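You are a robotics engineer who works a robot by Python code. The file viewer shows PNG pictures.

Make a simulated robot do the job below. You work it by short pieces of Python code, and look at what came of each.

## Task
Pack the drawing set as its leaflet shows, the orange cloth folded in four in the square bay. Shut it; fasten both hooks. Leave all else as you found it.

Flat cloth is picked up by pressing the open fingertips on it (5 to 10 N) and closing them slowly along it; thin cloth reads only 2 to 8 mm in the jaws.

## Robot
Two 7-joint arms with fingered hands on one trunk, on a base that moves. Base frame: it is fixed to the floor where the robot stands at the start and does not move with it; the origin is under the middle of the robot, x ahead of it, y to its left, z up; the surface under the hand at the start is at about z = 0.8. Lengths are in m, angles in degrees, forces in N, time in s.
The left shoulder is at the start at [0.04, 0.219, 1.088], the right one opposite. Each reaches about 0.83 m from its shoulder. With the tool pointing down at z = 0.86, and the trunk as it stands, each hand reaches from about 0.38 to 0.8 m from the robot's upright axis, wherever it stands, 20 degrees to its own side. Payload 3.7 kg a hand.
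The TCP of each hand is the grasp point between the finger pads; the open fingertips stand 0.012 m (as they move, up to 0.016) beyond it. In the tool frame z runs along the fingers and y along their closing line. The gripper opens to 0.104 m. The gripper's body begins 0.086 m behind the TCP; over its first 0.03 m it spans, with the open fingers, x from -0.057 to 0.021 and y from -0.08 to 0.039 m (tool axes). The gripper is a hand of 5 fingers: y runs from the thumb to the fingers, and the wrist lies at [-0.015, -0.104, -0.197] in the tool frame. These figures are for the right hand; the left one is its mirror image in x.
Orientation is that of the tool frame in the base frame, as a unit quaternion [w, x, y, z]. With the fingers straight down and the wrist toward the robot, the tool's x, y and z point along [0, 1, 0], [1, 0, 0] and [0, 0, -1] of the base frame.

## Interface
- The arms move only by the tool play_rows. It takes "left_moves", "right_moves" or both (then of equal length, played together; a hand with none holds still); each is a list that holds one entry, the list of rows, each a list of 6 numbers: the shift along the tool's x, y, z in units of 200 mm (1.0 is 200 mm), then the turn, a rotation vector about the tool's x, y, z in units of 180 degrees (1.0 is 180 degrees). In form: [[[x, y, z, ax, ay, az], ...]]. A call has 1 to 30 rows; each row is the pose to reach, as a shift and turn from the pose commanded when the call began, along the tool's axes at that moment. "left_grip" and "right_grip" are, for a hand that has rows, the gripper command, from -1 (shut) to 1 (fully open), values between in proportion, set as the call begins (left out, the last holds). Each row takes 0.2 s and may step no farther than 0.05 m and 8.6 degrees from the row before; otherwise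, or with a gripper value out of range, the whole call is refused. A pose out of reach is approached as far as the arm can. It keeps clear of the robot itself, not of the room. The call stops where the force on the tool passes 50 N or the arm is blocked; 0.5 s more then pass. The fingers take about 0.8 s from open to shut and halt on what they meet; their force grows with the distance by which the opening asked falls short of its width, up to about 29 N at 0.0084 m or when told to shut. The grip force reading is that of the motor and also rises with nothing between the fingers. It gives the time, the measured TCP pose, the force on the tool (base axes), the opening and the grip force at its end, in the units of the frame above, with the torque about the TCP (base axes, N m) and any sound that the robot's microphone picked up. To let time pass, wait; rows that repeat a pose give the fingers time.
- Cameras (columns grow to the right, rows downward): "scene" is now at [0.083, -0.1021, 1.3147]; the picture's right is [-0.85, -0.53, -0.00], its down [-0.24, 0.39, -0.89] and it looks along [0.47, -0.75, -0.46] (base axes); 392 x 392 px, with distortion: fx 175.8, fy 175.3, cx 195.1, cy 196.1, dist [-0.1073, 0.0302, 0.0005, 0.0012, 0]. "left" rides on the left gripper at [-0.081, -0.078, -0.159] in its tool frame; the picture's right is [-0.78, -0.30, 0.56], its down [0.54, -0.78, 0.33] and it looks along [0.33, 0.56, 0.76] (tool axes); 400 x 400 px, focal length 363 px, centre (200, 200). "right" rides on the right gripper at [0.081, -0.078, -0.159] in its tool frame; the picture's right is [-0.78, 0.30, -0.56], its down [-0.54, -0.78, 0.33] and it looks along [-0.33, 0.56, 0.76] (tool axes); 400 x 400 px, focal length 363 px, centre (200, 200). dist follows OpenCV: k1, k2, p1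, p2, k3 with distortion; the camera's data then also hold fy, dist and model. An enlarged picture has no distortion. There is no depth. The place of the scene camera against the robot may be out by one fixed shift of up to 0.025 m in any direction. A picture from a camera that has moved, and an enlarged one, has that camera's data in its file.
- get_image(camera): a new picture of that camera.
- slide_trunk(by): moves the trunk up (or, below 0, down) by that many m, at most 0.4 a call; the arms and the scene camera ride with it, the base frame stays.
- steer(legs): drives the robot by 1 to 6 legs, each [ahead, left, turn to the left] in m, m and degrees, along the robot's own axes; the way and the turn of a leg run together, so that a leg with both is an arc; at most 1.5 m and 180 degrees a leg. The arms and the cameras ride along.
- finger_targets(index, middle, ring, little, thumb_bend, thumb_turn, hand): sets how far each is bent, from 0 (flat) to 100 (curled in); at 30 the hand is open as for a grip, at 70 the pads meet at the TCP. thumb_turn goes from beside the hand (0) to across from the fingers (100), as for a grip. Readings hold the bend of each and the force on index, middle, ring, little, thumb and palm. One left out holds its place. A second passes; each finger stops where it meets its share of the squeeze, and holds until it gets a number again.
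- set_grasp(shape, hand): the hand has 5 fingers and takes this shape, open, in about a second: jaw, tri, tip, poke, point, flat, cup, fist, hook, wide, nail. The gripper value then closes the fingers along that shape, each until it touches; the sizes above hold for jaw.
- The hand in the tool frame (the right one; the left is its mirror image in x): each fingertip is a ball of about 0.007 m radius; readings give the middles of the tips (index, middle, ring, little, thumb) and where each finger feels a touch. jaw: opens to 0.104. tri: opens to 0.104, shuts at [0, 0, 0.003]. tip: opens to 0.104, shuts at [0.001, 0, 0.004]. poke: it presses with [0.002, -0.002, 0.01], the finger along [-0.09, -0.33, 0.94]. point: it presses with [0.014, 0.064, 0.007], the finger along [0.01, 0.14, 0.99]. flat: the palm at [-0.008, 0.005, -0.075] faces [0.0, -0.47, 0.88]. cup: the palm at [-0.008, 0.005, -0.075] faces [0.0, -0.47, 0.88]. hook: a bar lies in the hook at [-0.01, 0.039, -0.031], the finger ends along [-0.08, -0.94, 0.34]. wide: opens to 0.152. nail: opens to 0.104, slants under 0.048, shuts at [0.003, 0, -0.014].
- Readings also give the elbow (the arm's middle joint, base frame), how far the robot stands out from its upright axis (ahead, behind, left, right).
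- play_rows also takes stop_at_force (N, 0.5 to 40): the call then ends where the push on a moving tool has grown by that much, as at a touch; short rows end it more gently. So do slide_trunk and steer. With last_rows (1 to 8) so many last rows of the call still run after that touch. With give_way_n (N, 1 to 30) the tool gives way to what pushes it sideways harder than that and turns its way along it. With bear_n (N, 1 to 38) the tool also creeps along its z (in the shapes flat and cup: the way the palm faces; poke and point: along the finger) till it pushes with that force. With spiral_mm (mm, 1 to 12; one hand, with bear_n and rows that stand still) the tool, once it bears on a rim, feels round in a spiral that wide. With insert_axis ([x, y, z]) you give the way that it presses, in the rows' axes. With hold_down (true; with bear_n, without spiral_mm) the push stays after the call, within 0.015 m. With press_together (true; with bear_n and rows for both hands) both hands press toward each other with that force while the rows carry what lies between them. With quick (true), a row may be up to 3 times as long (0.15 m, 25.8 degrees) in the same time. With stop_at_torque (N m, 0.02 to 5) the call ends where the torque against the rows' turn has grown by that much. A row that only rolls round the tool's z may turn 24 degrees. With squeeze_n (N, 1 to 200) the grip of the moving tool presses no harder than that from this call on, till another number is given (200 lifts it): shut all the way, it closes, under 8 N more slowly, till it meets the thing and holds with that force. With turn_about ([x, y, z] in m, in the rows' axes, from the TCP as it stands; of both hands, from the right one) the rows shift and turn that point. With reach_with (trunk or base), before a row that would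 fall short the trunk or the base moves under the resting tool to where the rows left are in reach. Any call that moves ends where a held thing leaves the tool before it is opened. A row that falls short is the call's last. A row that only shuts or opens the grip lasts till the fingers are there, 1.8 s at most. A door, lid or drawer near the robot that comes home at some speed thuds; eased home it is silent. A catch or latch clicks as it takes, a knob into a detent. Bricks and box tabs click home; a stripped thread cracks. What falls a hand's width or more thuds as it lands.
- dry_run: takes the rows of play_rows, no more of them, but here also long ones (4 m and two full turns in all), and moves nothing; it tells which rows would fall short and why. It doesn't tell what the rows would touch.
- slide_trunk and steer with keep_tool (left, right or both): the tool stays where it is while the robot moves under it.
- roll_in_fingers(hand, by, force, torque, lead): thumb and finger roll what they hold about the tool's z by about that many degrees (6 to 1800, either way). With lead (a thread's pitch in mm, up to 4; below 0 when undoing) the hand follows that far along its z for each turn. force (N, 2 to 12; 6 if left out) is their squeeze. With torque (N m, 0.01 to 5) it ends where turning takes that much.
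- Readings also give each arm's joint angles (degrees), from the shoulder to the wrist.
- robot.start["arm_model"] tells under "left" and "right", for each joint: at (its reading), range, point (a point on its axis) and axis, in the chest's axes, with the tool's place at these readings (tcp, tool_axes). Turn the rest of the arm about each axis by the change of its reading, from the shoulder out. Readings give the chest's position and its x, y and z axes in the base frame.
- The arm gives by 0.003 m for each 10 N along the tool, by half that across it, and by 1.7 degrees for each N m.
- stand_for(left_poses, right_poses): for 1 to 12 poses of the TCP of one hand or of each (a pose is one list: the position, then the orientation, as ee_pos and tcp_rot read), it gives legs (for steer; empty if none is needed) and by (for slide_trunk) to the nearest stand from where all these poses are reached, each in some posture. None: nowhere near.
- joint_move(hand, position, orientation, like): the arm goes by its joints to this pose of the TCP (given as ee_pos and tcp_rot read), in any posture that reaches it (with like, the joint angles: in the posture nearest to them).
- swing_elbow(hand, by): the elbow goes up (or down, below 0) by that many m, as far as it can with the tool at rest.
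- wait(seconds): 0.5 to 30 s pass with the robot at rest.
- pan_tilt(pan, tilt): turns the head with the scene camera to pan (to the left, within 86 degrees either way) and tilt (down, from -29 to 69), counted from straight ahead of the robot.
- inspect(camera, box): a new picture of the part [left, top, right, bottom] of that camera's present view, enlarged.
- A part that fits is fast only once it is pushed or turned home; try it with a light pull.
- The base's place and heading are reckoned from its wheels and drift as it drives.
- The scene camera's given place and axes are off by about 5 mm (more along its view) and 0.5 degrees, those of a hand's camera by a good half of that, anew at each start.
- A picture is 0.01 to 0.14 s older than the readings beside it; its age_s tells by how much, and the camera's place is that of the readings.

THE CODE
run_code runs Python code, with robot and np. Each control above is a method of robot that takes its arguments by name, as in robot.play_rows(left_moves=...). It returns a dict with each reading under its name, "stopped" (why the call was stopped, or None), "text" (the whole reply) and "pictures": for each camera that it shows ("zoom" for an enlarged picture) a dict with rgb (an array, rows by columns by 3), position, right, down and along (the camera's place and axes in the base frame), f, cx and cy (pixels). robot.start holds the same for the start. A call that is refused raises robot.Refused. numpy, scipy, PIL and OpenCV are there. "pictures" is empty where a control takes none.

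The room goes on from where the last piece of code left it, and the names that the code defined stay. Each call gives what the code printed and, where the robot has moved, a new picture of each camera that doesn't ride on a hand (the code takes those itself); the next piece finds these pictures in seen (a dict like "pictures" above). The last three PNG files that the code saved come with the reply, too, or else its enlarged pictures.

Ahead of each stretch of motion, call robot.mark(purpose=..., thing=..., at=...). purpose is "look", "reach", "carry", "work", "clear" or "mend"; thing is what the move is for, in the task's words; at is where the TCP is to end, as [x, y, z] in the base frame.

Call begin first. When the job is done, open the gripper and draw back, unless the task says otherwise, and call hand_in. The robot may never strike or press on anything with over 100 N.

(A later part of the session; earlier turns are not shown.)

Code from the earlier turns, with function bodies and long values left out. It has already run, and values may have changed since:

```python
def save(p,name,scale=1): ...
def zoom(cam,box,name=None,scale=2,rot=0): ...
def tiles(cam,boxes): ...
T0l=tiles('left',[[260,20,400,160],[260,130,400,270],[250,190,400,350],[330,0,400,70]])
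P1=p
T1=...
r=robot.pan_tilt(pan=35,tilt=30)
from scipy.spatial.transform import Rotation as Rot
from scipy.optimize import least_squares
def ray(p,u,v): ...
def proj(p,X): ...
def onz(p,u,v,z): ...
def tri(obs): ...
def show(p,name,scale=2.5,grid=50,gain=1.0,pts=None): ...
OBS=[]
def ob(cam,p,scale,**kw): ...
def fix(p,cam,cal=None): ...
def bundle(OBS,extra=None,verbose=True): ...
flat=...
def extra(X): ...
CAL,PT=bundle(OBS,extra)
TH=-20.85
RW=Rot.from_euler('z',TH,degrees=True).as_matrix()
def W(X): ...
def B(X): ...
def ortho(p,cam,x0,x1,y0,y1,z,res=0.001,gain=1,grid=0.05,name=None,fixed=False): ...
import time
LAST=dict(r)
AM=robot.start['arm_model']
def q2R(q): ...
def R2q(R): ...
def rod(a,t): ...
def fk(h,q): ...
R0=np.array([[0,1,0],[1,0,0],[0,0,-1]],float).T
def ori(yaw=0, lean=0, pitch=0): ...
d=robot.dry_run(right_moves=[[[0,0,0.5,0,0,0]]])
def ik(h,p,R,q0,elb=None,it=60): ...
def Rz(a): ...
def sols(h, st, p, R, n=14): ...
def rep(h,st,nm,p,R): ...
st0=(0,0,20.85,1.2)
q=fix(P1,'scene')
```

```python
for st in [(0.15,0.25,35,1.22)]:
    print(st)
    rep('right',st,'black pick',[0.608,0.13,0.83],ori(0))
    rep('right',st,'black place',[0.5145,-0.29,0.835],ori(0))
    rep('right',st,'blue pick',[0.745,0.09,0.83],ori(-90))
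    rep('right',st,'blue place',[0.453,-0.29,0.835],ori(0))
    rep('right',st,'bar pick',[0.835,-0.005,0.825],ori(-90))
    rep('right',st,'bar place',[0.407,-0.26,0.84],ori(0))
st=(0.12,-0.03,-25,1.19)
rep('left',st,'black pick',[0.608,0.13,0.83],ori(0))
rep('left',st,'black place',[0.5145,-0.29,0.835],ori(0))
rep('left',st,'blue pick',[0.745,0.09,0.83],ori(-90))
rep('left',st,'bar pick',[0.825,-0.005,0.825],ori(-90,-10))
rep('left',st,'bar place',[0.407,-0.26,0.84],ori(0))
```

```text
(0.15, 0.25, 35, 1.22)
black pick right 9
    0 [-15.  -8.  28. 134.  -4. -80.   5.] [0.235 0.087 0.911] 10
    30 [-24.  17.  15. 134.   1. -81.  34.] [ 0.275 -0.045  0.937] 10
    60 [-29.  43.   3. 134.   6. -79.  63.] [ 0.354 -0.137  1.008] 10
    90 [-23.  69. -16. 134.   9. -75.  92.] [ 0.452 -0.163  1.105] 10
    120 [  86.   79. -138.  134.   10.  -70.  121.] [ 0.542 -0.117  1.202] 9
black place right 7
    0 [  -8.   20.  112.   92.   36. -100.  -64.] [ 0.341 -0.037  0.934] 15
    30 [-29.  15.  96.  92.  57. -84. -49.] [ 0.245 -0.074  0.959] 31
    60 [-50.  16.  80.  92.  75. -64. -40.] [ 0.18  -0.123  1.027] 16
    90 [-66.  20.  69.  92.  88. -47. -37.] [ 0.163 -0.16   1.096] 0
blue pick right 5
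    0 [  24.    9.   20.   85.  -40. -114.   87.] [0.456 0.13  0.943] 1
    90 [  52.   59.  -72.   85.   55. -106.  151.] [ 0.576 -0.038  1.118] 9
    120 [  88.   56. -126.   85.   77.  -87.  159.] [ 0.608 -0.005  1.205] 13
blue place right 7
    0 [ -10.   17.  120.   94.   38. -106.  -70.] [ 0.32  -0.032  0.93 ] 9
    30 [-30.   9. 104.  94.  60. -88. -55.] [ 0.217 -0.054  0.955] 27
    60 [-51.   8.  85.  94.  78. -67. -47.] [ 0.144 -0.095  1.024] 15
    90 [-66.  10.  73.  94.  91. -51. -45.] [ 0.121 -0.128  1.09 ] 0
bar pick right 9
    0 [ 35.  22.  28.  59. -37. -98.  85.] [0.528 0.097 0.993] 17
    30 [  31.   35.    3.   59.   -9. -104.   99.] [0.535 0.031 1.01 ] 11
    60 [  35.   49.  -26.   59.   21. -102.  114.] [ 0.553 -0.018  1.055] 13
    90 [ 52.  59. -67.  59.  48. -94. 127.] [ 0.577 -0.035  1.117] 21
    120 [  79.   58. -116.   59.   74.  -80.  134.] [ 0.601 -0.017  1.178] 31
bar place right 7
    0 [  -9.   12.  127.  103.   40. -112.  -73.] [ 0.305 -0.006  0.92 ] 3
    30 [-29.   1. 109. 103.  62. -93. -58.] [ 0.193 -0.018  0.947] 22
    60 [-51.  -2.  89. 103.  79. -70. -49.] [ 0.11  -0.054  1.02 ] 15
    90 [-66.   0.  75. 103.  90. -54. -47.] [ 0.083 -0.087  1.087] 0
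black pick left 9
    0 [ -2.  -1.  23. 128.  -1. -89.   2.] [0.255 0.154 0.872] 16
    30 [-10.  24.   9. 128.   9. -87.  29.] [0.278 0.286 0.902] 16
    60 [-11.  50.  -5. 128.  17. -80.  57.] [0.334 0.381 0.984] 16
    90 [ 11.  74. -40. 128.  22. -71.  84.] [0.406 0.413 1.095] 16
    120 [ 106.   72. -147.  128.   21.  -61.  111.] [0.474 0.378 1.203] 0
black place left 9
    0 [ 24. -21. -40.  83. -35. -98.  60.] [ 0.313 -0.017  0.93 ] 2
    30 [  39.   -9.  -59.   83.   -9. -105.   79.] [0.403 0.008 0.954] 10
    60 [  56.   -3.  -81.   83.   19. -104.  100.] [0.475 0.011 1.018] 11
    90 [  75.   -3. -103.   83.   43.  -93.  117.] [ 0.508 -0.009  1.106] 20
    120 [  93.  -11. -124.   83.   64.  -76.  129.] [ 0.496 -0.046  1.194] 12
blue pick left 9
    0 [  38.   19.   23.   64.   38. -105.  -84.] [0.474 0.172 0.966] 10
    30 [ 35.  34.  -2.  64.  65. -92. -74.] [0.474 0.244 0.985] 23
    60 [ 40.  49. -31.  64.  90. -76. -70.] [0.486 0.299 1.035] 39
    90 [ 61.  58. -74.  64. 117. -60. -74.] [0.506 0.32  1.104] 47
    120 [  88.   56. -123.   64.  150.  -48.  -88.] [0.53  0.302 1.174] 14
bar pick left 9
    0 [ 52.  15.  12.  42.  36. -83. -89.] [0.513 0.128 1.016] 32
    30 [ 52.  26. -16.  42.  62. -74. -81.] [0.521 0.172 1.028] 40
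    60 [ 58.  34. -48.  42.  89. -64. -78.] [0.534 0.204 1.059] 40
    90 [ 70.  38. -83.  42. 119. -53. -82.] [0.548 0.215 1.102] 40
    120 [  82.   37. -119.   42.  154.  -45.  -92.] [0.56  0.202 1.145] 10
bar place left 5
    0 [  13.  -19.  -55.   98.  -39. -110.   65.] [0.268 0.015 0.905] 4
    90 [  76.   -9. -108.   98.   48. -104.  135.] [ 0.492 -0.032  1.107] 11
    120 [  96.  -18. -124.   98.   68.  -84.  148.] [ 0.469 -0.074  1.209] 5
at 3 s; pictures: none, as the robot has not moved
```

```python
DR=np.zeros(3)  # odometry correction in the table frame: dx, dy, dyaw
def toW(p,R=None,dr=None):
    dr=DR if dr is None else dr
    M=Rz(dr[2])@RW.T;pw=M@np.array(p,float)+np.array([dr[0],dr[1],0])
    return pw if R is None else (pw,M@R)
def fromW(p,R=None):
    M=RW@Rz(-DR[2]);pb=M@(np.array(p,float)-np.array([DR[0],DR[1],0]))
    return pb if R is None else (pb,M@R)
def upd(r):
    global LAST
    if 'right_ee_pos' in r: LAST=r
    return r
def pose(h='right'): return toW(LAST[h+'_ee_pos'],q2R(LAST[h+'_tcp_rot']))
def ypl(R):
    y,l,p=Rot.from_matrix(R@R0.T).as_euler('ZXY',degrees=True);return np.array([y,-l,-p])
def stance():
    x,y,hd=LAST['robot x, y, heading'];p=toW([x,y,0]);return np.array([p[0],p[1],hd-TH+DR[2],LAST['chest position'][2]])
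def tips(h='right'):
    p,R=pose(h);return np.array(LAST[h+'_fingertips'])@R.T+p
def st(h='right'):
    p,R=pose(h);r=LAST
    print('t',r['t'],'stop',r['stopped'],'|',h,'p',p,'ypl',ypl(R).round(1),'F',(Rz(DR[2])@RW.T@np.array(r[h+'_wrist_force'])).round(1),'w',r[h+'_grip_width'],'gf',r[h+'_grasp_force'],'ff',r[h+'_finger forces'])
    print('   q',r[h+'_joint angles'],'elbow',toW(r[h+'_elbow']).round(3),'stance',stance().round(3))
    known=set(robot.start.keys())
    ex={k:v for k,v in r.items() if k not in known}
    if ex: print('   extra',ex)
from scipy.spatial.transform import Slerp
def curve(p0,R0_,wps,step=0.04,astep=7.0,blend=0.04,n=None,ease=True):
    P=[np.array(p0)];Rs=[R0_]
    for w in wps:
        P.append(np.array(w[0],float));Rs.append(Rs[-1] if len(w)<2 or w[1] is None else w[1])
    dp=[];dR=[]
    for i in range(len(P)-1):
        a=Rot.from_matrix(Rs[i].T@Rs[i+1]).as_rotvec()
        c=max(np.linalg.norm(P[i+1]-P[i])/step,np.degrees(np.linalg.norm(a))/astep,1e-3)
        m=max(int(c*40),2)
        for t in np.arange(m)/m: dp.append(P[i]+(P[i+1]-P[i])*t);dR.append(Rs[i]@Rot.from_rotvec(a*t).as_matrix())
    dp.append(P[-1]);dR.append(Rs[-1]);dp=np.array(dp);dR=np.array(dR)
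    k=int(blend/step*40)
    if len(wps)>1 and k>1:
        sp=dp.copy();sR=dR.copy()
        for i in range(len(dp)):
            w=min(k,i,len(dp)-1-i)
            sp[i]=dp[i-w:i+w+1].mean(0);U,_,Vt=np.linalg.svd(dR[i-w:i+w+1].mean(0));sR[i]=U@Vt
        dp,dR=sp,sR
    C=(len(dp)-1)/40
    N=n or int(np.ceil(C+(1.5 if ease else 0)))
    N=max(N,1)
    v=np.ones(N)
    if ease and N>=3: v[0]=0.55;v[-1]=0.35;v[-2]=0.75
    s=np.cumsum(v)/v.sum()*(len(dp)-1)
    out=[]
    for x in s:
        i=min(int(x),len(dp)-2);f=x-i
        out.append((dp[i]*(1-f)+dp[i+1]*f,dR[i]@Rot.from_rotvec(Rot.from_matrix(dR[i].T@dR[i+1]).as_rotvec()*f).as_matrix()))
    return out
def rows_of(h,poses):
    p0,R0_=pose(h)
    return [[float(x) for x in np.r_[R0_.T@(p-p0)/0.2,Rot.from_matrix(R0_.T@R).as_rotvec()/np.pi]] for p,R in poses]
def gv(w): return float(np.clip(w/0.052-1,-1,1))
def plan(h,wps,**k): return rows_of(h,curve(*pose(h),wps,**k))
def dry(h,wps,**k):
    rows=plan(h,wps,**k);d=robot.dry_run(**{h+'_moves':[rows[:30]]});print(len(rows),'rows:',d['text'].split('\n')[0] if 'every row' in d['text'] else d['text']);return 'every row is in reach' in d['text']
def go(h,wps,w=None,ck={},quiet=False,**kw):
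    rows=plan(h,wps,**ck)
    a={h+'_moves':[rows]}
    if w is not None: a[h+'_grip']=gv(w)
    r=upd(robot.play_rows(**a,**kw))
    if not quiet: st(h)
    return r
def mark(purpose,thing,pw): robot.mark(purpose=purpose,thing=thing,at=[round(float(x),4) for x in fromW(pw)])
def leg_to(x,y,hd):
    s=stance();d=np.array([x-s[0],y-s[1],0]);dh=hd-s[2]
    v=Rz(-(s[2]+dh/2))@d
    if abs(dh)>1e-3: v=v*np.radians(dh/2)/np.sin(np.radians(dh/2))
    return [float(v[0]),float(v[1]),float(dh)]
mark('reach','black compass',[0.608,0.125,0.83])
r=upd(robot.steer(legs=[leg_to(0.05,0.10,20.65)]));st()
r=upd(robot.slide_trunk(by=0.12));st()
r=upd(robot.pan_tilt(pan=-38,tilt=48))
r=upd(robot.set_grasp(shape='tri',hand='right'));st();print(r['right_fingertips'],r['right_bend'])
```

```text
t 4.9 stop None | right p [ 0.5372 -0.1763  1.2069] ypl [20.7 -0.2 -0.2] F [-0.8  0.   0.2] w 0.1039 gf 0.1 ff [0.0, 0.0, 0.1, 0.0, 0.0, 0.0]
   q [123.2, 73.8, -61.1, 94.4, 90.9, -115.3, 20.6] elbow [ 0.35  -0.343  1.154] stance [ 0.049  0.1   20.65   1.087]
t 6.9 stop None | right p [ 0.537  -0.1778  1.3272] ypl [20.7 -0.2 -0.2] F [0.2 0.1 1.2] w 0.1039 gf 0.1 ff [0.1, 0.2, 0.0, 0.0, 0.0, 0.0]
   q [123.0, 74.0, -61.0, 94.8, 91.1, -115.2, 20.8] elbow [ 0.35  -0.342  1.276] stance [ 0.049  0.1   20.65   1.208]
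t 9.7 stop None | right p [ 0.5372 -0.1765  1.3279] ypl [20.7 -0.2 -0.2] F [0.2 0.3 0.7] w 0.1019 gf 0.0 ff [0.0, 0.0, 0.0, 0.1, 0.0, 0.0]
   q [123.1, 73.8, -61.0, 94.6, 91.0, -115.3, 20.8] elbow [ 0.348 -0.343  1.272] stance [ 0.049  0.1   20.65   1.208]
[[0.0092, 0.0583, 0.0033], [-0.0087, 0.0591, 0.0038], [-0.0256, -0.008, -0.0521], [-0.0358, -0.0088, -0.0551], [0.0002, -0.0594, 0.0022]] [31.0, 30.0, 93.0, 92.0, 30.0, 97.0]
at 10 s; pictures: scene
```

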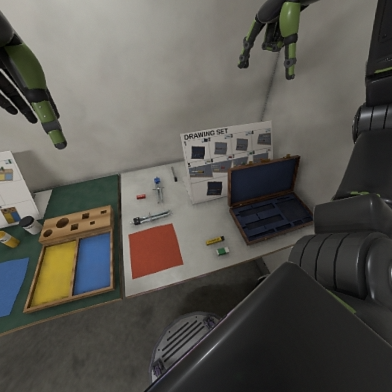

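```python
def stamp(p,cam):
    p=dict(p);p['cam']=cam;p['heading']=LAST['robot x, y, heading'][2];p['sid']=SID;return p
SID=1
def img(cam): return stamp(robot.get_image(camera=cam)['pictures'][cam],cam)
def zm(cam,box): return stamp(robot.inspect(camera=cam,box=[int(round(x)) for x in box])['pictures']['zoom'],cam)
A1=img('right');show(A1,'a.png',2.5,gain=1.2)
A2=zm('scene',[222,185,322,250]);show(A2,'b.png',gain=2)
A3=zm('scene',[122,160,202,240]);show(A3,'c.png')
```

```text
at 10 s; pictures: a.png, b.png, c.png
```

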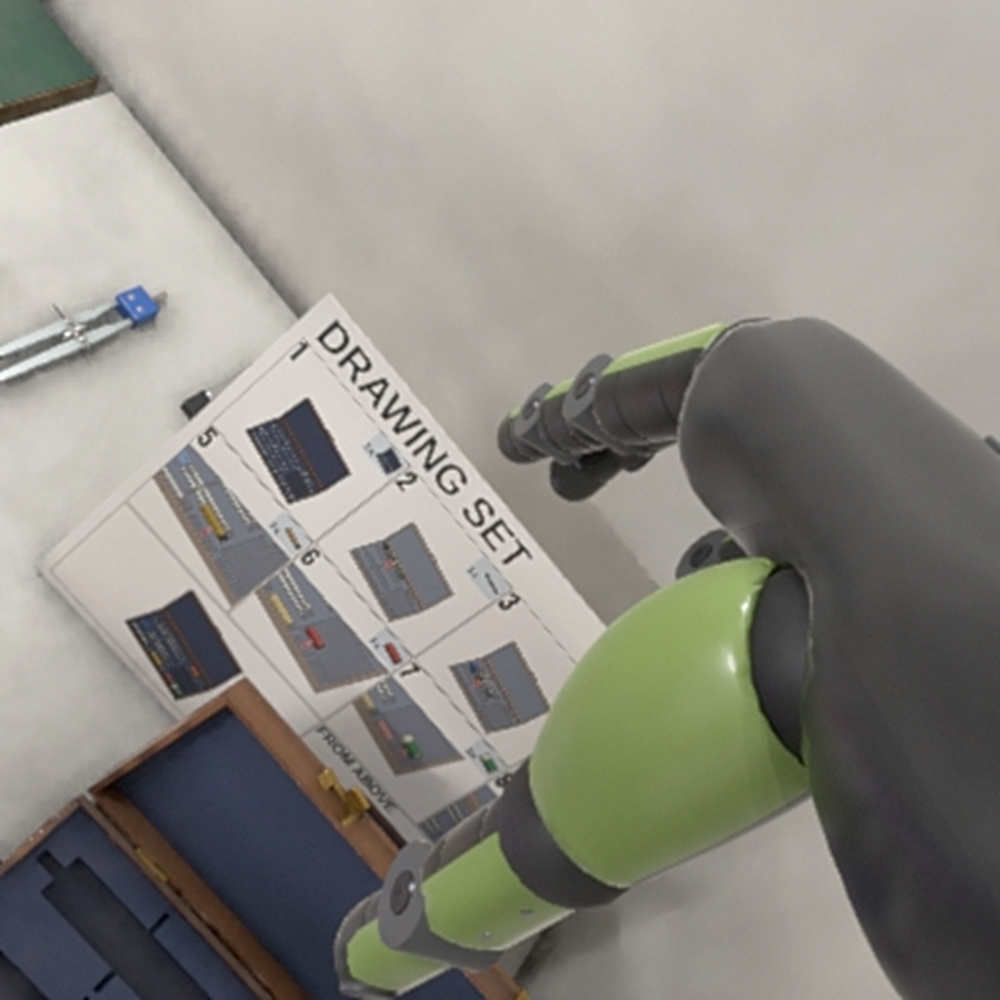

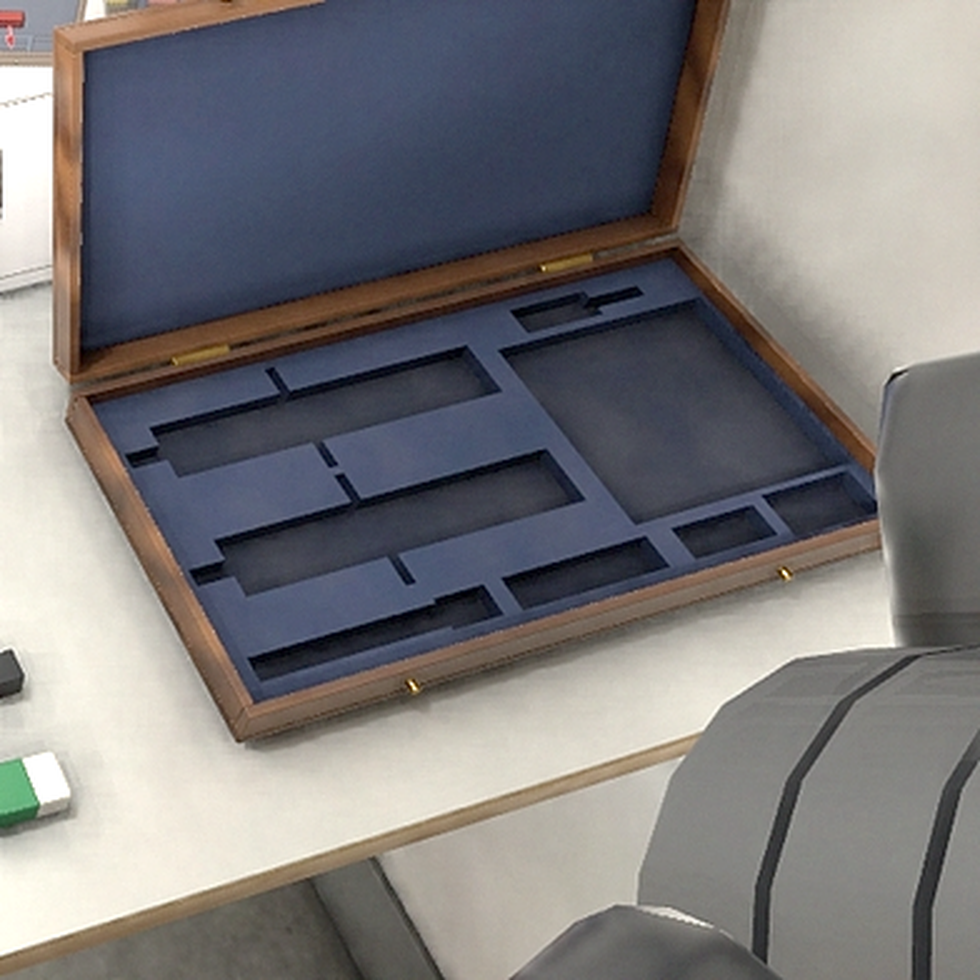

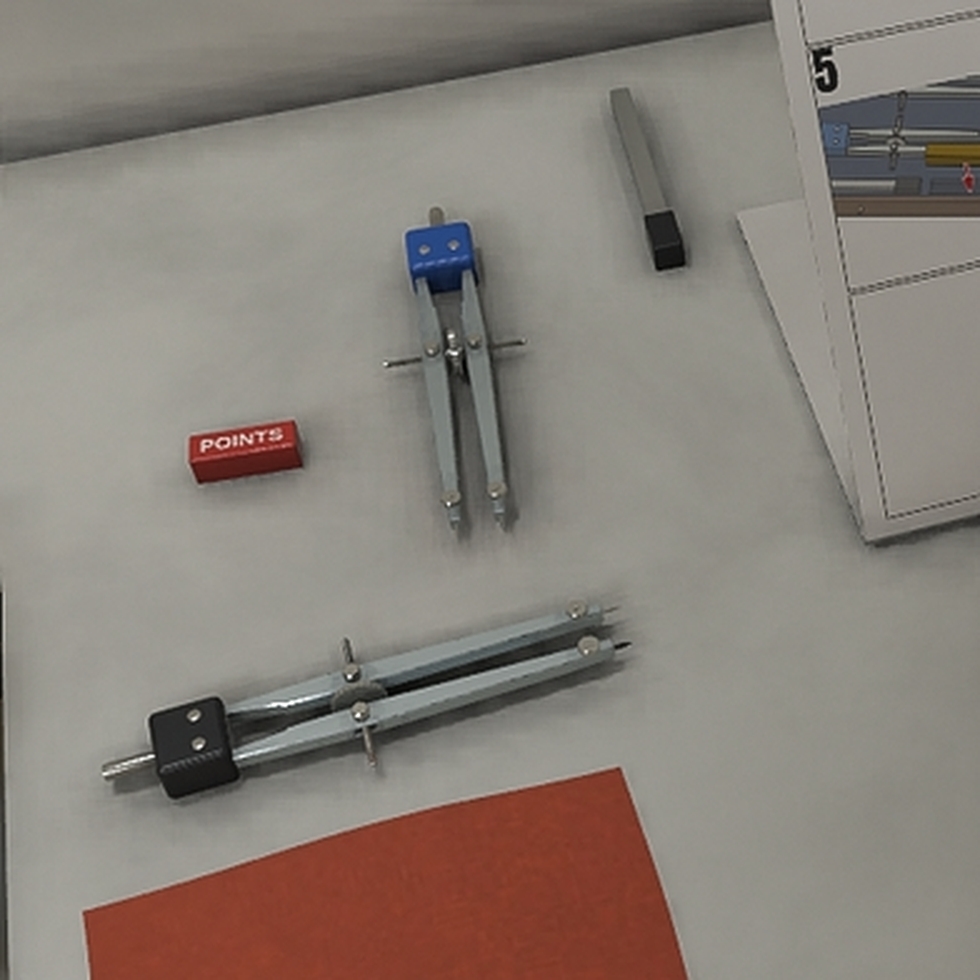

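```python
for o in OBS: o[2].setdefault('sid',0);o[2].setdefault('cam',o[1]);o[2].setdefault('heading',-0.2)
DRS={0:np.zeros(3),1:np.zeros(3)}
def cw(p,cal=None,drs=None):
    q=fix(p,p['cam'],cal);dr=(drs or DRS)[p['sid']]
    pos,R=toW(q['position'],np.array([q['right'],q['down'],q['along']]).T,dr)
    q.update(position=pos,right=R[:,0],down=R[:,1],along=R[:,2]);return q
def ob(p,scale=2.5,**kw):
    for k,(u,v) in kw.items(): OBS.append((k,p['cam'],p,u/scale,v/scale))
PW={n:W(X) for n,X in PT.items()}
DROP={('case_fl',),('er_bl',),('s2_fr',)}
ZFIX={}
def extra(X):
    z=np.array([X[n][2] for n in flat if n in X]);z2=np.array([X[n][2] for n in ['cl_bl','cl_br','cl_fl']])
    return np.r_[(z-z.mean())/0.0004,(z2-z2.mean())/0.001,[(X[n][2]-v)/0.0005 for n,v in ZFIX.items()]]
from scipy.sparse import lil_matrix
def bundle2(show_=()):
    global CAL,DR
    names=sorted({o[0] for o in OBS if len({tuple(np.round(x[2]['position'],3)) for x in OBS if x[0]==o[0]})>1})
    X0=np.array([PW[n] if n in PW else tri([(cw(o[2]),o[3],o[4]) for o in OBS if o[0]==n])[0] for n in names])
    idx={n:i for i,n in enumerate(names)};groups={}
    for o in OBS:
        if o[0] in idx: groups.setdefault(id(o[2]),[]).append(o)
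    G=[(g[0][2],[idx[o[0]] for o in g],np.array([[o[3],o[4]] for o in g]),[o[0] for o in g]) for g in groups.values()]
    sig=np.r_[[.004,.004,.007],[np.radians(.4)]*3,[.014]*3,[.0025]*3,[np.radians(.25)]*3,[.0025]*3,[np.radians(.25)]*3]
    ns=max(DRS)
    def unpack(x):
        drs={0:np.zeros(3)};drs.update({i+1:x[21+3*i:24+3*i]*[1,1,57.3] for i in range(ns)})
        return {'scene':x[:9],'left':x[9:15],'right':x[15:21]},drs,x[21+3*ns:].reshape(-1,3)
    def res(x,lab=False):
        cal,drs,X=unpack(x);out=[x[:21]/sig]+[(drs[i+1]-drs[i])/[0.008,0.008,0.8] for i in range(ns)];L=[]
        for p,ii,uv,nm in G:
            q=cw(p,cal,drs);e=(proj(q,X[ii])-uv)/(0.5+q['f']*0.0005)
            out.append(e.ravel())
            if lab: L+=[(round(float(np.linalg.norm(a)),1),n,p['cam'],p['sid']) for a,n in zip(e,nm)]
        out.append(extra({n:X[i] for n,i in idx.items()}))
        return L if lab else np.concatenate(out)
    x0=np.r_[CAL['scene'],CAL['left'],CAL['right'],np.concatenate([DRS[i+1]/[1,1,57.3] for i in range(ns)]),X0.ravel()]
    sol=least_squares(res,x0,loss='soft_l1',x_scale=0.001,max_nfev=15)
    CAL,drs,X=unpack(sol.x);DRS.update(drs);DR=DRS[SID].copy()
    PW.update({n:X[i] for n,i in idx.items()})
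    print('rms %.2f'%np.sqrt(np.mean(sol.fun**2)),'worst',sorted(res(sol.x,True))[::-1][:5])
    for k,v in CAL.items(): print(k,v[:3],np.degrees(v[3:6]),v[6:])
    print('DR',DR)
    for n in show_: print(n,PW[n])
ob(A2,s1_bl=(151,428),s1_fl=(179,477),s1_br=(467,346),s1_fr=(500,390),s2_bl=(214,541),s2_fl=(245,596),s2_br=(547,449),s2_fr=(586,499),bay_bl=(498,350),bay_br=(695,298),bay_fl=(636,523),sd_bl=(510,312),sd_fl=(527,333),bar_bl=(247,658),bar_br=(484,585),ld_bl=(501,579),ld_br=(646,536),ld_fr=(670,567),pts_bl=(671,528),pts_br=(754,504),pts_fr=(778,534),er_bl=(761,494),er_br=(843,471),pin1=(415,688),pin2=(788,575),s1_xb=(265,369))
ob(A3,bu_r1=(424,249),bu_r2=(454,245),bu_k1=(451,497),bu_k2=(498,487),bu_s1=(385,364),bu_s2=(525,341),bk_r1=(194,715),bk_r2=(199,743),bk_k1=(576,607),bk_k2=(588,644),bk_t1=(620,607),bk_t2=(630,644),bk_s1=(346,640),bk_s2=(373,765),cl_bl=(83,911),cl_br=(622,768),pt_a=(189,434),pt_b=(297,420),pt_d=(198,484),br_a=(609,90),br_b=(628,88),br_c=(657,268))
ob(T1[7] if T1[7].update(cam='scene',sid=0,heading=-0.2) is None else 0,br_a=(799,251),br_b=(825,251),br_c=(784,483))
OBS=[o for o in OBS if o[0]!='case_fl']
bundle2(['s1_bl','s1_fr','bk_r1','bk_r2','bk_k1','bk_k2','bk_s1','bk_s2','cl_bl','br_a','br_b','br_c','pin1','pin2'])
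wp=[([0.55,-0.03,1.03],ori(8)),([0.609,0.120,0.875],ori(3))]
dry('right',wp)
```

```text
rms 0.52 worst [(5.9, 'lid_tl', 'right', 0), (4.4, 'lid_tl', 'scene', 0), (2.4, 'er_br', 'scene', 1), (1.4, 'bay_br', 'scene', 1), (1.3, 'sd_bl', 'scene', 0)]
scene [-0.0033  0.001  -0.0028] [-0.0572 -0.5844 -0.2242] [0.0007 0.0077 0.0088]
left [-0.0003 -0.0013  0.0054] [ 0.1674 -0.0356 -0.0668] []
right [ 0.0003  0.0025 -0.0025] [-0.1815 -0.0328  0.0389] []
DR [-0.0006  0.002  -0.0754]
s1_bl [ 0.5316 -0.2075  0.8136]
s1_fr [ 0.5029 -0.3742  0.8135]
bk_r1 [0.6166 0.2037 0.8195]
bk_r2 [0.6048 0.2031 0.8191]
bk_k1 [0.6262 0.071  0.8161]
bk_k2 [0.609  0.07   0.8163]
bk_s1 [0.6417 0.152  0.809 ]
bk_s2 [0.5859 0.1492 0.8095]
cl_bl [0.5631 0.2475 0.8008]
br_a [0.9144 0.0013 0.8106]
br_b [ 0.9088 -0.0067  0.8142]
br_c [0.8078 0.0042 0.7975]
pin1 [ 0.3837 -0.255   0.8079]
pin2 [ 0.384  -0.4374  0.8075]
16 rows: every row is in reach
at 10 s; pictures: scene
```

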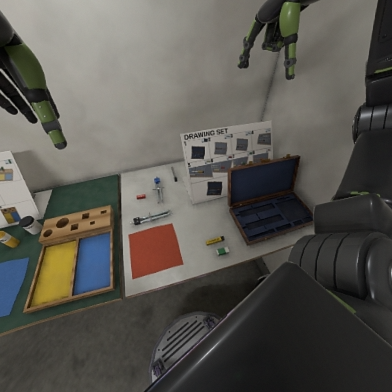

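```python
mark('reach','black compass',[0.615,0.126,0.81])
wp=[([0.55,-0.03,1.03],ori(8)),([0.615,0.126,0.87],ori(3))]
r=go('right',wp,w=0.048)
print(r['right_fingertips']);print(r['text'][:300])
B1=img('right');show(B1,'a.png')
```

```text
t 13.9 stop None | right p [0.6124 0.124  0.8713] ypl [ 3.2 -0.  -0. ] F [ 0.  -0.3  0. ] w 0.0469 gf 0.0 ff [0.0, 0.0, 0.1, 0.1, 0.0, 0.0]
   q [73.4, 40.2, -93.8, 102.2, 36.2, -75.7, 90.1] elbow [ 0.459 -0.178  1.134] stance [ 0.049  0.102 20.575  1.207]
   extra {"right joints allow a turn about the tool's z of": [120.0, -60.0]}
[[0.009, 0.0305, 0.0048], [-0.0095, 0.031, 0.0037], [-0.0248, -0.0064, -0.0551], [-0.0355, -0.0079, -0.0623], [-0.0002, -0.0319, 0.0031]]
t: 13.9
left_ee_pos: [0.5085, 0.0449, 1.2949]
left_tcp_rot: [-0.002, 0.708, 0.707, -0.001]
left_wrist_force: [0.5, -0.1, -0.9]
left_wrist_torque: [0.0, 0.02, 0.02]
left_grip_width: 0.1037
left_grasp_force: 0.1
left_shape: jaw
left_bend: [30.0, 30.0, 30.0, 30.0, 30.0, 97.0]
left_finger forces: [0.0,
at 14 s; pictures: scene, a.png
```

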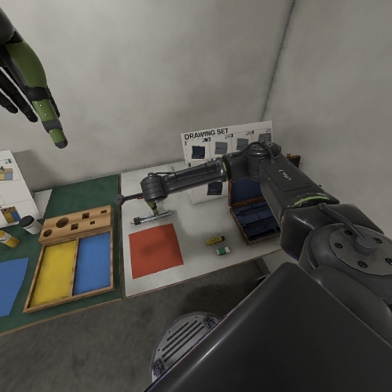

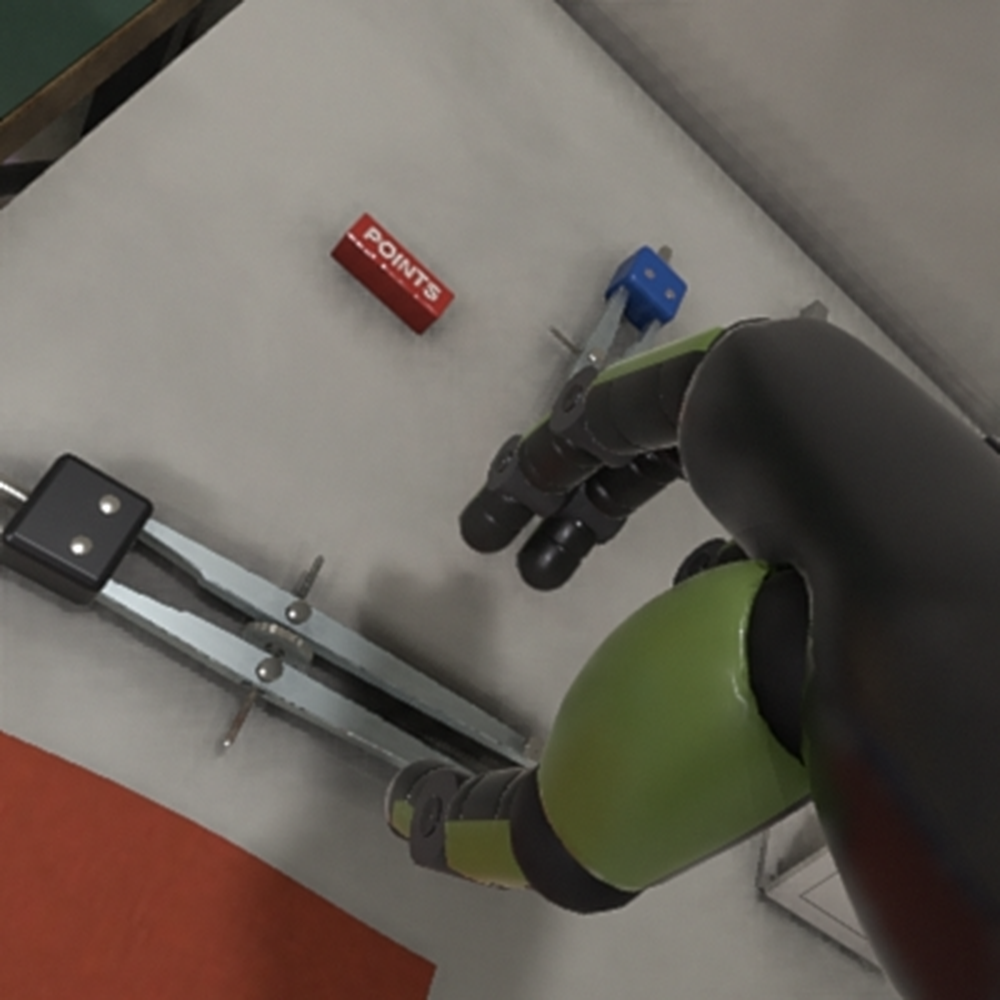

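```python
B2=zm('right',[0,165,160,325]);show(B2,'a.png',gain=1.2)
B3=zm('right',[125,70,295,240]);show(B3,'b.png',gain=1.5,pts=None)
q=cw(B3);print((proj(q,tips()[:2]))*2.5, 0.007*q['f']*2.5/((tips()[:2]-q['position'])@q['along']))
```

```text
[[406.8159 824.1726]
 [555.6802 911.7182]] [70.2473 68.4384]
at 14 s; pictures: a.png, b.png
```

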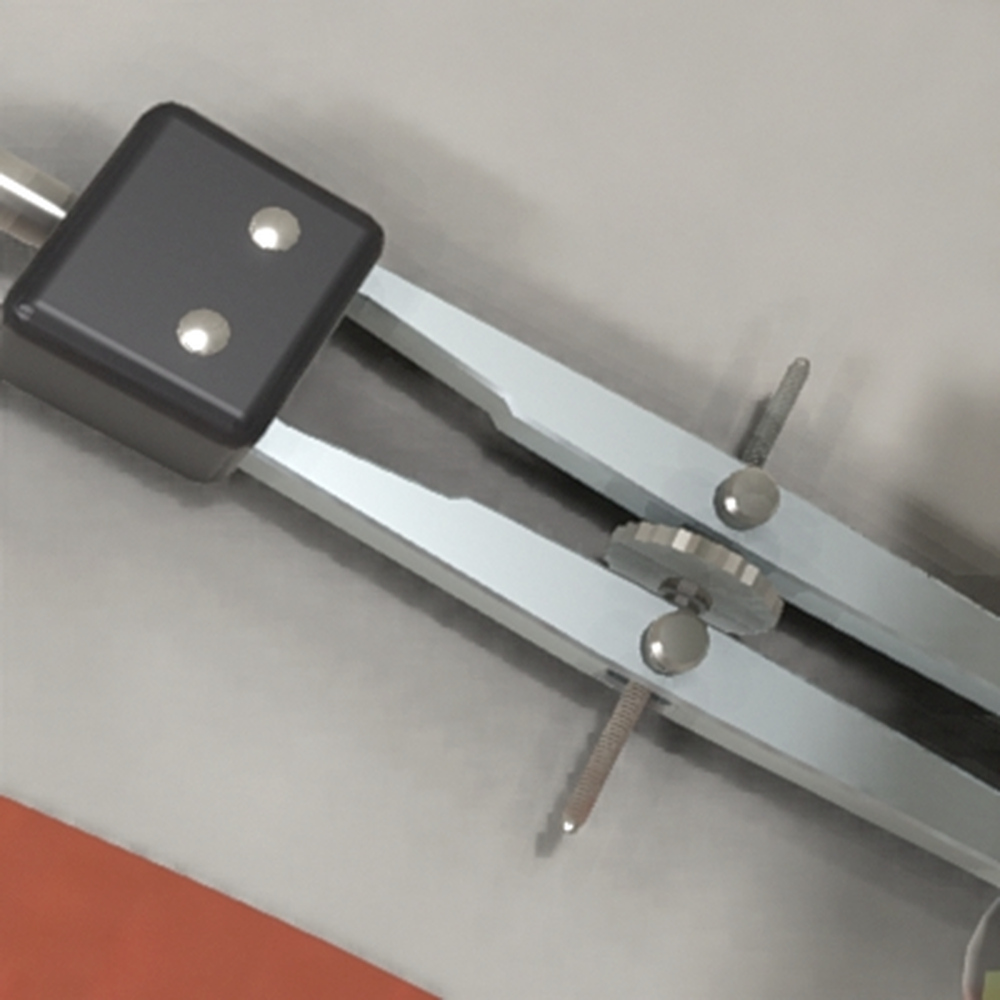

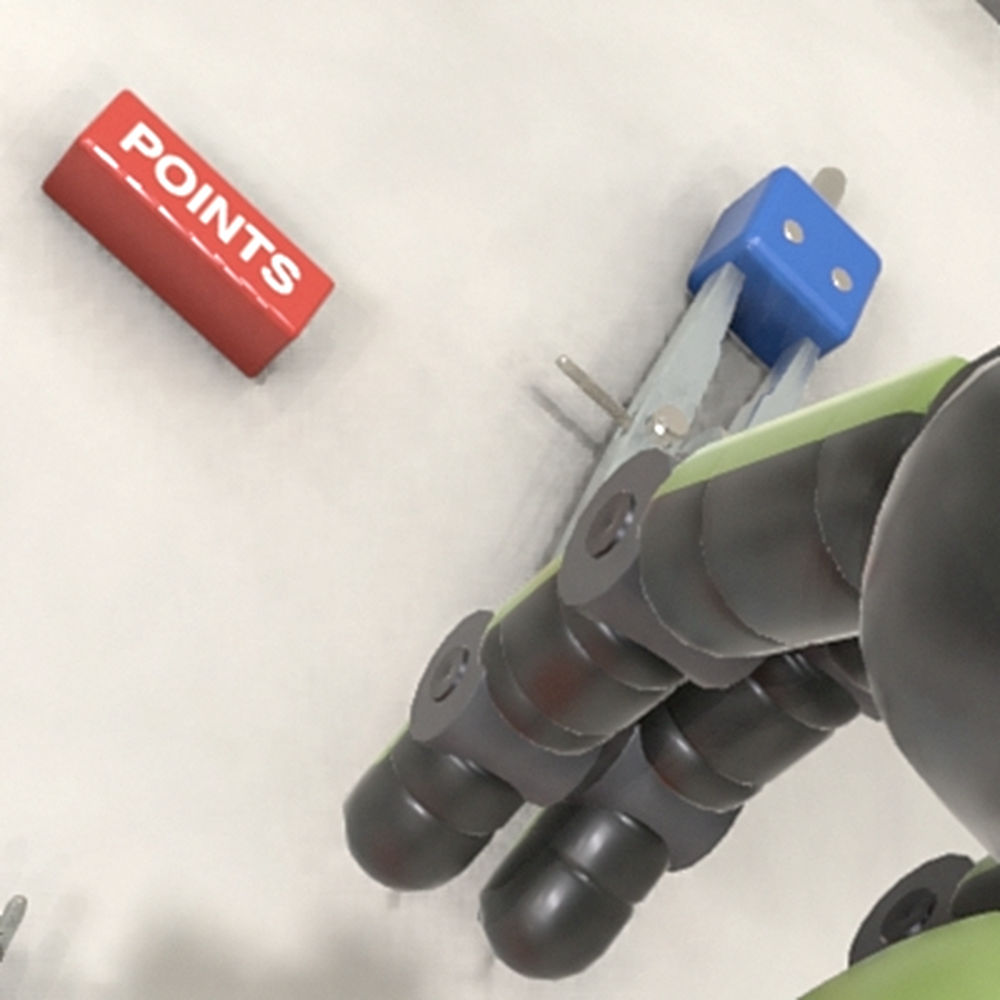

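```python
TIPOBS=[]
def tipob(p,i,uv,h='right'):
    X=np.array(LAST[h+'_ee_pos'])+q2R(LAST[h+'_tcp_rot'])@np.array(LAST[h+'_fingertips'][i]);TIPOBS.append((p,X,np.array(uv)/2.5))
tipob(B3,0,(413,821));tipob(B3,1,(553,906))
OBS=[o for o in OBS if o[0] not in('br_c',) and not(o[0]=='lid_tl' and o[1]=='right')]
ob(B2,bk_r1=(274,227),bk_r2=(204,331),bk_s1=(801,365),bk_s2=(570,826),bk_p1=(748,494),bk_p2=(675,638))
ob(T0l[1],bk_p1=(408,340),bk_p2=(425,411));ob(T1[6],bk_p1=(467,434),bk_p2=(460,486))
ob(B3,bu_r1=(793,230),bu_r2=(841,278),bu_s1=(562,360),pt_a=(127,89),pt_b=(335,284),pt_d=(42,187),pt_e=(254,378))
ob(T0l[0],pt_e=(333,736));ob(A3,pt_e=(303,467))
ob(B1,cl_br=(436,966),br_a=(815,301),br_b=(828,311))
src=open('/dev/null').read()
import inspect as _i
_old_extra=extra
def bundle2(show_=()):
    global CAL,DR
    names=sorted({o[0] for o in OBS if len({tuple(np.round(x[2]['position'],3)) for x in OBS if x[0]==o[0]})>1})
    X0=np.array([PW[n] if n in PW else tri([(cw(o[2]),o[3],o[4]) for o in OBS if o[0]==n])[0] for n in names])
    idx={n:i for i,n in enumerate(names)};groups={}
    for o in OBS:
        if o[0] in idx: groups.setdefault(id(o[2]),[]).append(o)
    G=[(g[0][2],[idx[o[0]] for o in g],np.array([[o[3],o[4]] for o in g]),[o[0] for o in g]) for g in groups.values()]
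    sig=np.r_[[.004,.004,.007],[np.radians(.4)]*3,[.014]*3,[.0025]*3,[np.radians(.25)]*3,[.0025]*3,[np.radians(.25)]*3]
    ns=max(DRS)
    def unpack(x):
        drs={0:np.zeros(3)};drs.update({i+1:x[21+3*i:24+3*i]*[1,1,57.3] for i in range(ns)})
        return {'scene':x[:9],'left':x[9:15],'right':x[15:21]},drs,x[21+3*ns:].reshape(-1,3)
    def res(x,lab=False):
        cal,drs,X=unpack(x);out=[x[:21]/sig]+[(drs[i+1]-drs[i])/[0.008,0.008,0.8] for i in range(ns)];L=[]
        for p,ii,uv,nm in G:
            q=cw(p,cal,drs);e=(proj(q,X[ii])-uv)/(0.5+q['f']*0.0005)
            out.append(e.ravel())
            if lab: L+=[(round(float(np.linalg.norm(a)),1),n,p['cam'],p['sid']) for a,n in zip(e,nm)]
        for p,Xt,uv in TIPOBS:
            e=(proj(fix(p,p['cam'],cal),Xt)-uv)/(p['f']*0.0025);out.append(e)
            if lab: L.append((round(float(np.linalg.norm(e)),1),'tip',p['cam'],p['sid']))
        out.append(extra({n:X[i] for n,i in idx.items()}))
        return L if lab else np.concatenate(out)
    x0=np.r_[CAL['scene'],CAL['left'],CAL['right'],np.concatenate([DRS[i+1]/[1,1,57.3] for i in range(ns)]),X0.ravel()]
    sol=least_squares(res,x0,loss='soft_l1',x_scale=0.001,max_nfev=15)
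    CAL,drs,X=unpack(sol.x);DRS.update(drs);DR=DRS[SID].copy()
    PW.update({n:X[i] for n,i in idx.items()})
    print('rms %.2f'%np.sqrt(np.mean(sol.fun**2)),'worst',sorted(res(sol.x,True))[::-1][:5])
    for k,v in CAL.items(): print(k,v[:3],np.degrees(v[3:6]),v[6:])
    print('DR',DR)
    for n in show_: print(n,PW[n])
bundle2(['s1_bl','s1_fr','s1_xb','bk_r1','bk_r2','bk_k1','bk_k2','bk_s1','bk_s2','bk_p1','bk_p2','bk_t1','bk_t2','cl_bl','cl_br','br_a','br_b','pt_a','pt_b','pt_d','pt_e'])
st()
```

```text
rms 0.41 worst [(2.8, 'er_br', 'scene', 1), (1.8, 'bay_br', 'scene', 1), (1.7, 'pt_b', 'scene', 0), (1.7, 'lid_tl', 'scene', 0), (1.4, 's1_fr', 'scene', 1)]
scene [-0.0022  0.0016 -0.    ] [-0.2415 -0.6018 -0.2098] [-0.0005  0.0097  0.0141]
left [-0.001  -0.0009  0.0043] [ 0.1357 -0.0834 -0.0167] []
right [-0.0002  0.0031 -0.0044] [-0.12    0.0346 -0.0401] []
DR [ 0.0004  0.0012 -0.0258]
s1_bl [ 0.5309 -0.2077  0.8138]
s1_fr [ 0.5023 -0.3748  0.8137]
s1_xb [ 0.5464 -0.2753  0.8133]
bk_r1 [0.616  0.2047 0.8196]
bk_r2 [0.6039 0.2039 0.8196]
bk_k1 [0.6252 0.0716 0.8167]
bk_k2 [0.6079 0.0706 0.817 ]
bk_s1 [0.6401 0.1526 0.8101]
bk_s2 [0.585  0.1497 0.8104]
bk_p1 [0.6214 0.1519 0.8159]
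bk_p2 [0.6046 0.1509 0.8153]
bk_t1 [0.6257 0.0566 0.8102]
bk_t2 [0.6083 0.056  0.8109]
cl_bl [0.562  0.2484 0.8015]
cl_br [0.5652 0.0697 0.8015]
br_a [0.9132 0.0018 0.8101]
br_b [ 0.911  -0.0063  0.8116]
pt_a [0.7502 0.1977 0.815 ]
pt_b [0.7477 0.1587 0.8145]
pt_d [0.7389 0.1988 0.8007]
pt_e [0.7347 0.1595 0.802 ]
t 13.9 stop None | right p [0.6133 0.1237 0.8713] ypl [ 3.3 -0.  -0. ] F [ 0.  -0.3  0. ] w 0.0469 gf 0.0 ff [0.0, 0.0, 0.1, 0.1, 0.0, 0.0]
   q [73.4, 40.2, -93.8, 102.2, 36.2, -75.7, 90.1] elbow [ 0.461 -0.178  1.134] stance [ 0.05   0.101 20.624  1.207]
   extra {"right joints allow a turn about the tool's z of": [120.0, -60.0]}
at 14 s; pictures: none, as the robot has not moved
```

```python
def grip(h,w,n=1,**kw):
    r=upd(robot.play_rows(**{h+'_moves':[[[0]*6]*n],h+'_grip':-1 if w is None else gv(w)},**kw));st(h);print('   tips',r[h+'_fingertips']);return r
r=go('right',[([0.6140,0.1282,0.8155],ori(2.9))],ck=dict(step=0.02))
r=grip('right',None,squeeze_n=10)
B4=img('right');show(B4,'a.png')
print(tips())
```

```text
t 15.2 stop None | right p [0.6165 0.1306 0.8143] ypl [ 2.8 -0.2 -0.1] F [ 0.3  0.  -0.9] w 0.0469 gf 0.0 ff [0.0, 0.0, 0.0, 0.1, 0.0, 0.0]
   q [68.4, 36.4, -96.3, 94.8, 31.2, -70.5, 93.0] elbow [ 0.459 -0.163  1.106] stance [ 0.05   0.101 20.624  1.207]
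   extra {"right joints allow a turn about the tool's z of": [120.0, -50.0]}
t 17.1 stop None | right p [0.6168 0.1302 0.814 ] ypl [ 2.7 -0.1 -0.1] F [0.5 0.4 0.9] w 0.0192 gf 9.6 ff [5.7, 4.8, 0.0, 0.0, 10.4, 0.1]
   q [68.3, 36.5, -96.3, 94.8, 31.2, -70.5, 93.0] elbow [ 0.459 -0.163  1.106] stance [ 0.05   0.101 20.624  1.207]
   extra {'left_mean force': [0.29, 0.11, -0.06], 'right_mean force': [0.08, 0.12, 0.28], 'right_touch': [[0.0096, 0.0105, 0.0039], [-0.0077, 0.0108, 0.004], None, None, [-0.0003, -0.0144, 0.0033]], "right joints allow a turn about the tool's z of": [120.0, -50.0]}
   tips [[0.0086, 0.0144, 0.0041], [-0.0082, 0.0163, 0.004], [-0.0249, -0.007, -0.059], [-0.0364, -0.0076, -0.0652], [-0.0003, -0.0202, 0.0032]]
[[0.6308 0.1394 0.8099]
 [0.6335 0.1227 0.81  ]
 [0.6111 0.1049 0.873 ]
 [0.611  0.0934 0.8792]
 [0.5966 0.1289 0.8108]]
at 17 s; pictures: scene, a.png
```

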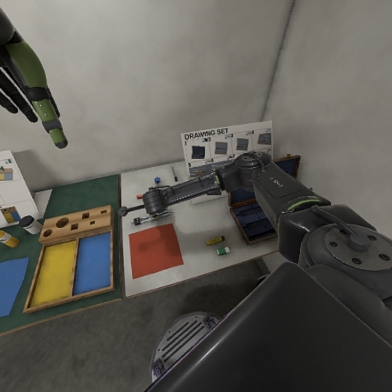

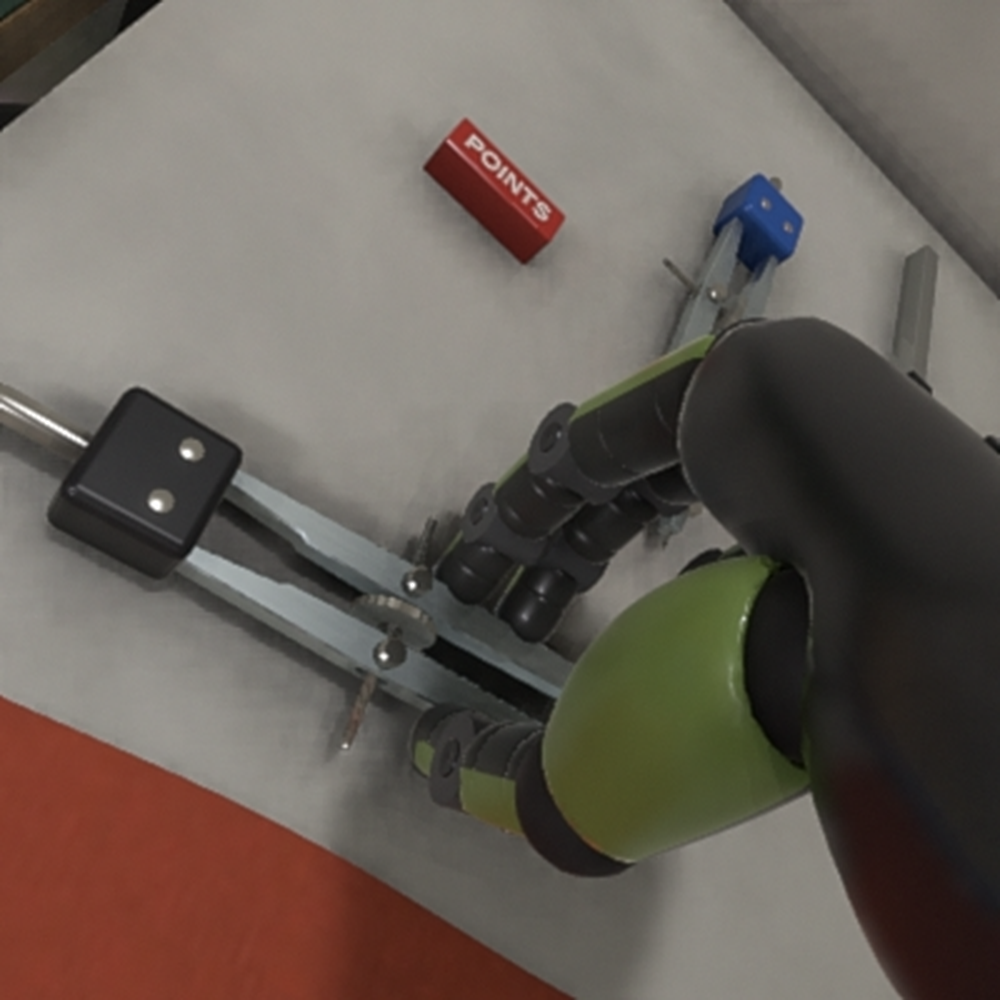

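```python
r=robot.get_image(camera='right');print(r.keys());print(r['text'][:600])
s0=robot.start
def campose(p): return np.array(p['position']),np.array([p['right'],p['down'],p['along']]).T
OFF={}
for h in ('left','right'):
    c,Rc=campose(s0['pictures'][h]);Rt=q2R(s0[h+'_tcp_rot']);OFF[h]=(Rt.T@(c-np.array(s0[h+'_ee_pos'])),Rt.T@Rc);print(OFF[h])
def tcp_of(p):
    c,Rc=campose(p);Rt=Rc@OFF[p['cam']][1].T;U,_,Vt=np.linalg.svd(Rt);Rt=U@Vt
    return toW(c-Rt@OFF[p['cam']][0],Rt,DRS[p['sid']])
for p in (B1,B2,B3,B4): print(tcp_of(p)[0],ypl(tcp_of(p)[1]))
print(pose()[0])
```

```text
dict_keys(['stopped', 'text', 'taken', 'pictures'])
taken
(array([-0.0813, -0.0792, -0.1588]), array([[-0.7734,  0.538 ,  0.3352],
       [-0.2995, -0.7762,  0.5547],
       [ 0.5586,  0.3286,  0.7614]]))
(array([ 0.0824, -0.0788, -0.1604]), array([[-0.776 , -0.5347, -0.3345],
       [ 0.2938, -0.7759,  0.5582],
       [-0.5581,  0.3349,  0.7591]]))
[0.6132 0.123  0.8706] [ 3.3035 -0.0811 -0.1267]
[0.6132 0.123  0.8706] [ 3.3035 -0.0811 -0.1267]
[0.6132 0.123  0.8706] [ 3.3035 -0.0811 -0.1267]
[0.6163 0.1304 0.8133] [ 2.775  -0.1149 -0.2912]
[0.6168 0.1302 0.814 ]
at 17 s; pictures: none, as the robot has not moved
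```

```python
def cmdpose(h='right'):
    A=[];Bm=[];ft=np.array(LAST[h+'_fingertips'])
    for sh in ([0,0,0],[.0803,.0301,-.1002],[-.0804,.0302,-.1005],[.0006,-.0807,-.0503],[.0302,.0604,-.0008],[-.0407,-.0503,-.1507]):
        d=robot.dry_run(**{h+'_moves':[[[x/0.2 for x in sh]+[0,0,0]]]})
        if 'every row is in reach' not in d['text']: continue
        k=[k for k in d if 'fingertips' in k][0]
        A+=list(ft+np.array(sh));Bm+=d[k]
    if len(A)<15: return pose(h)
    A=np.array(A);Bm=np.array(Bm);a0=A.mean(0);b0=Bm.mean(0)
    R=Rot.align_vectors(Bm-b0,A-a0)[0].as_matrix()
    return toW(b0-R@a0,R)
t0=time.time();p,R=cmdpose();print(p,ypl(R),time.time()-t0);print(pose()[0],ypl(pose()[1]))
B5=zm('right',[10,145,200,335]);show(B5,'a.png',gain=1.2)
```

```text
[0.6156 0.1303 0.8154] [ 2.6359 -0.0313  0.0532] 0.9657096862792969
[0.6168 0.1302 0.814 ] [ 2.6852 -0.0672 -0.0928]
at 17 s; pictures: scene, a.png
```

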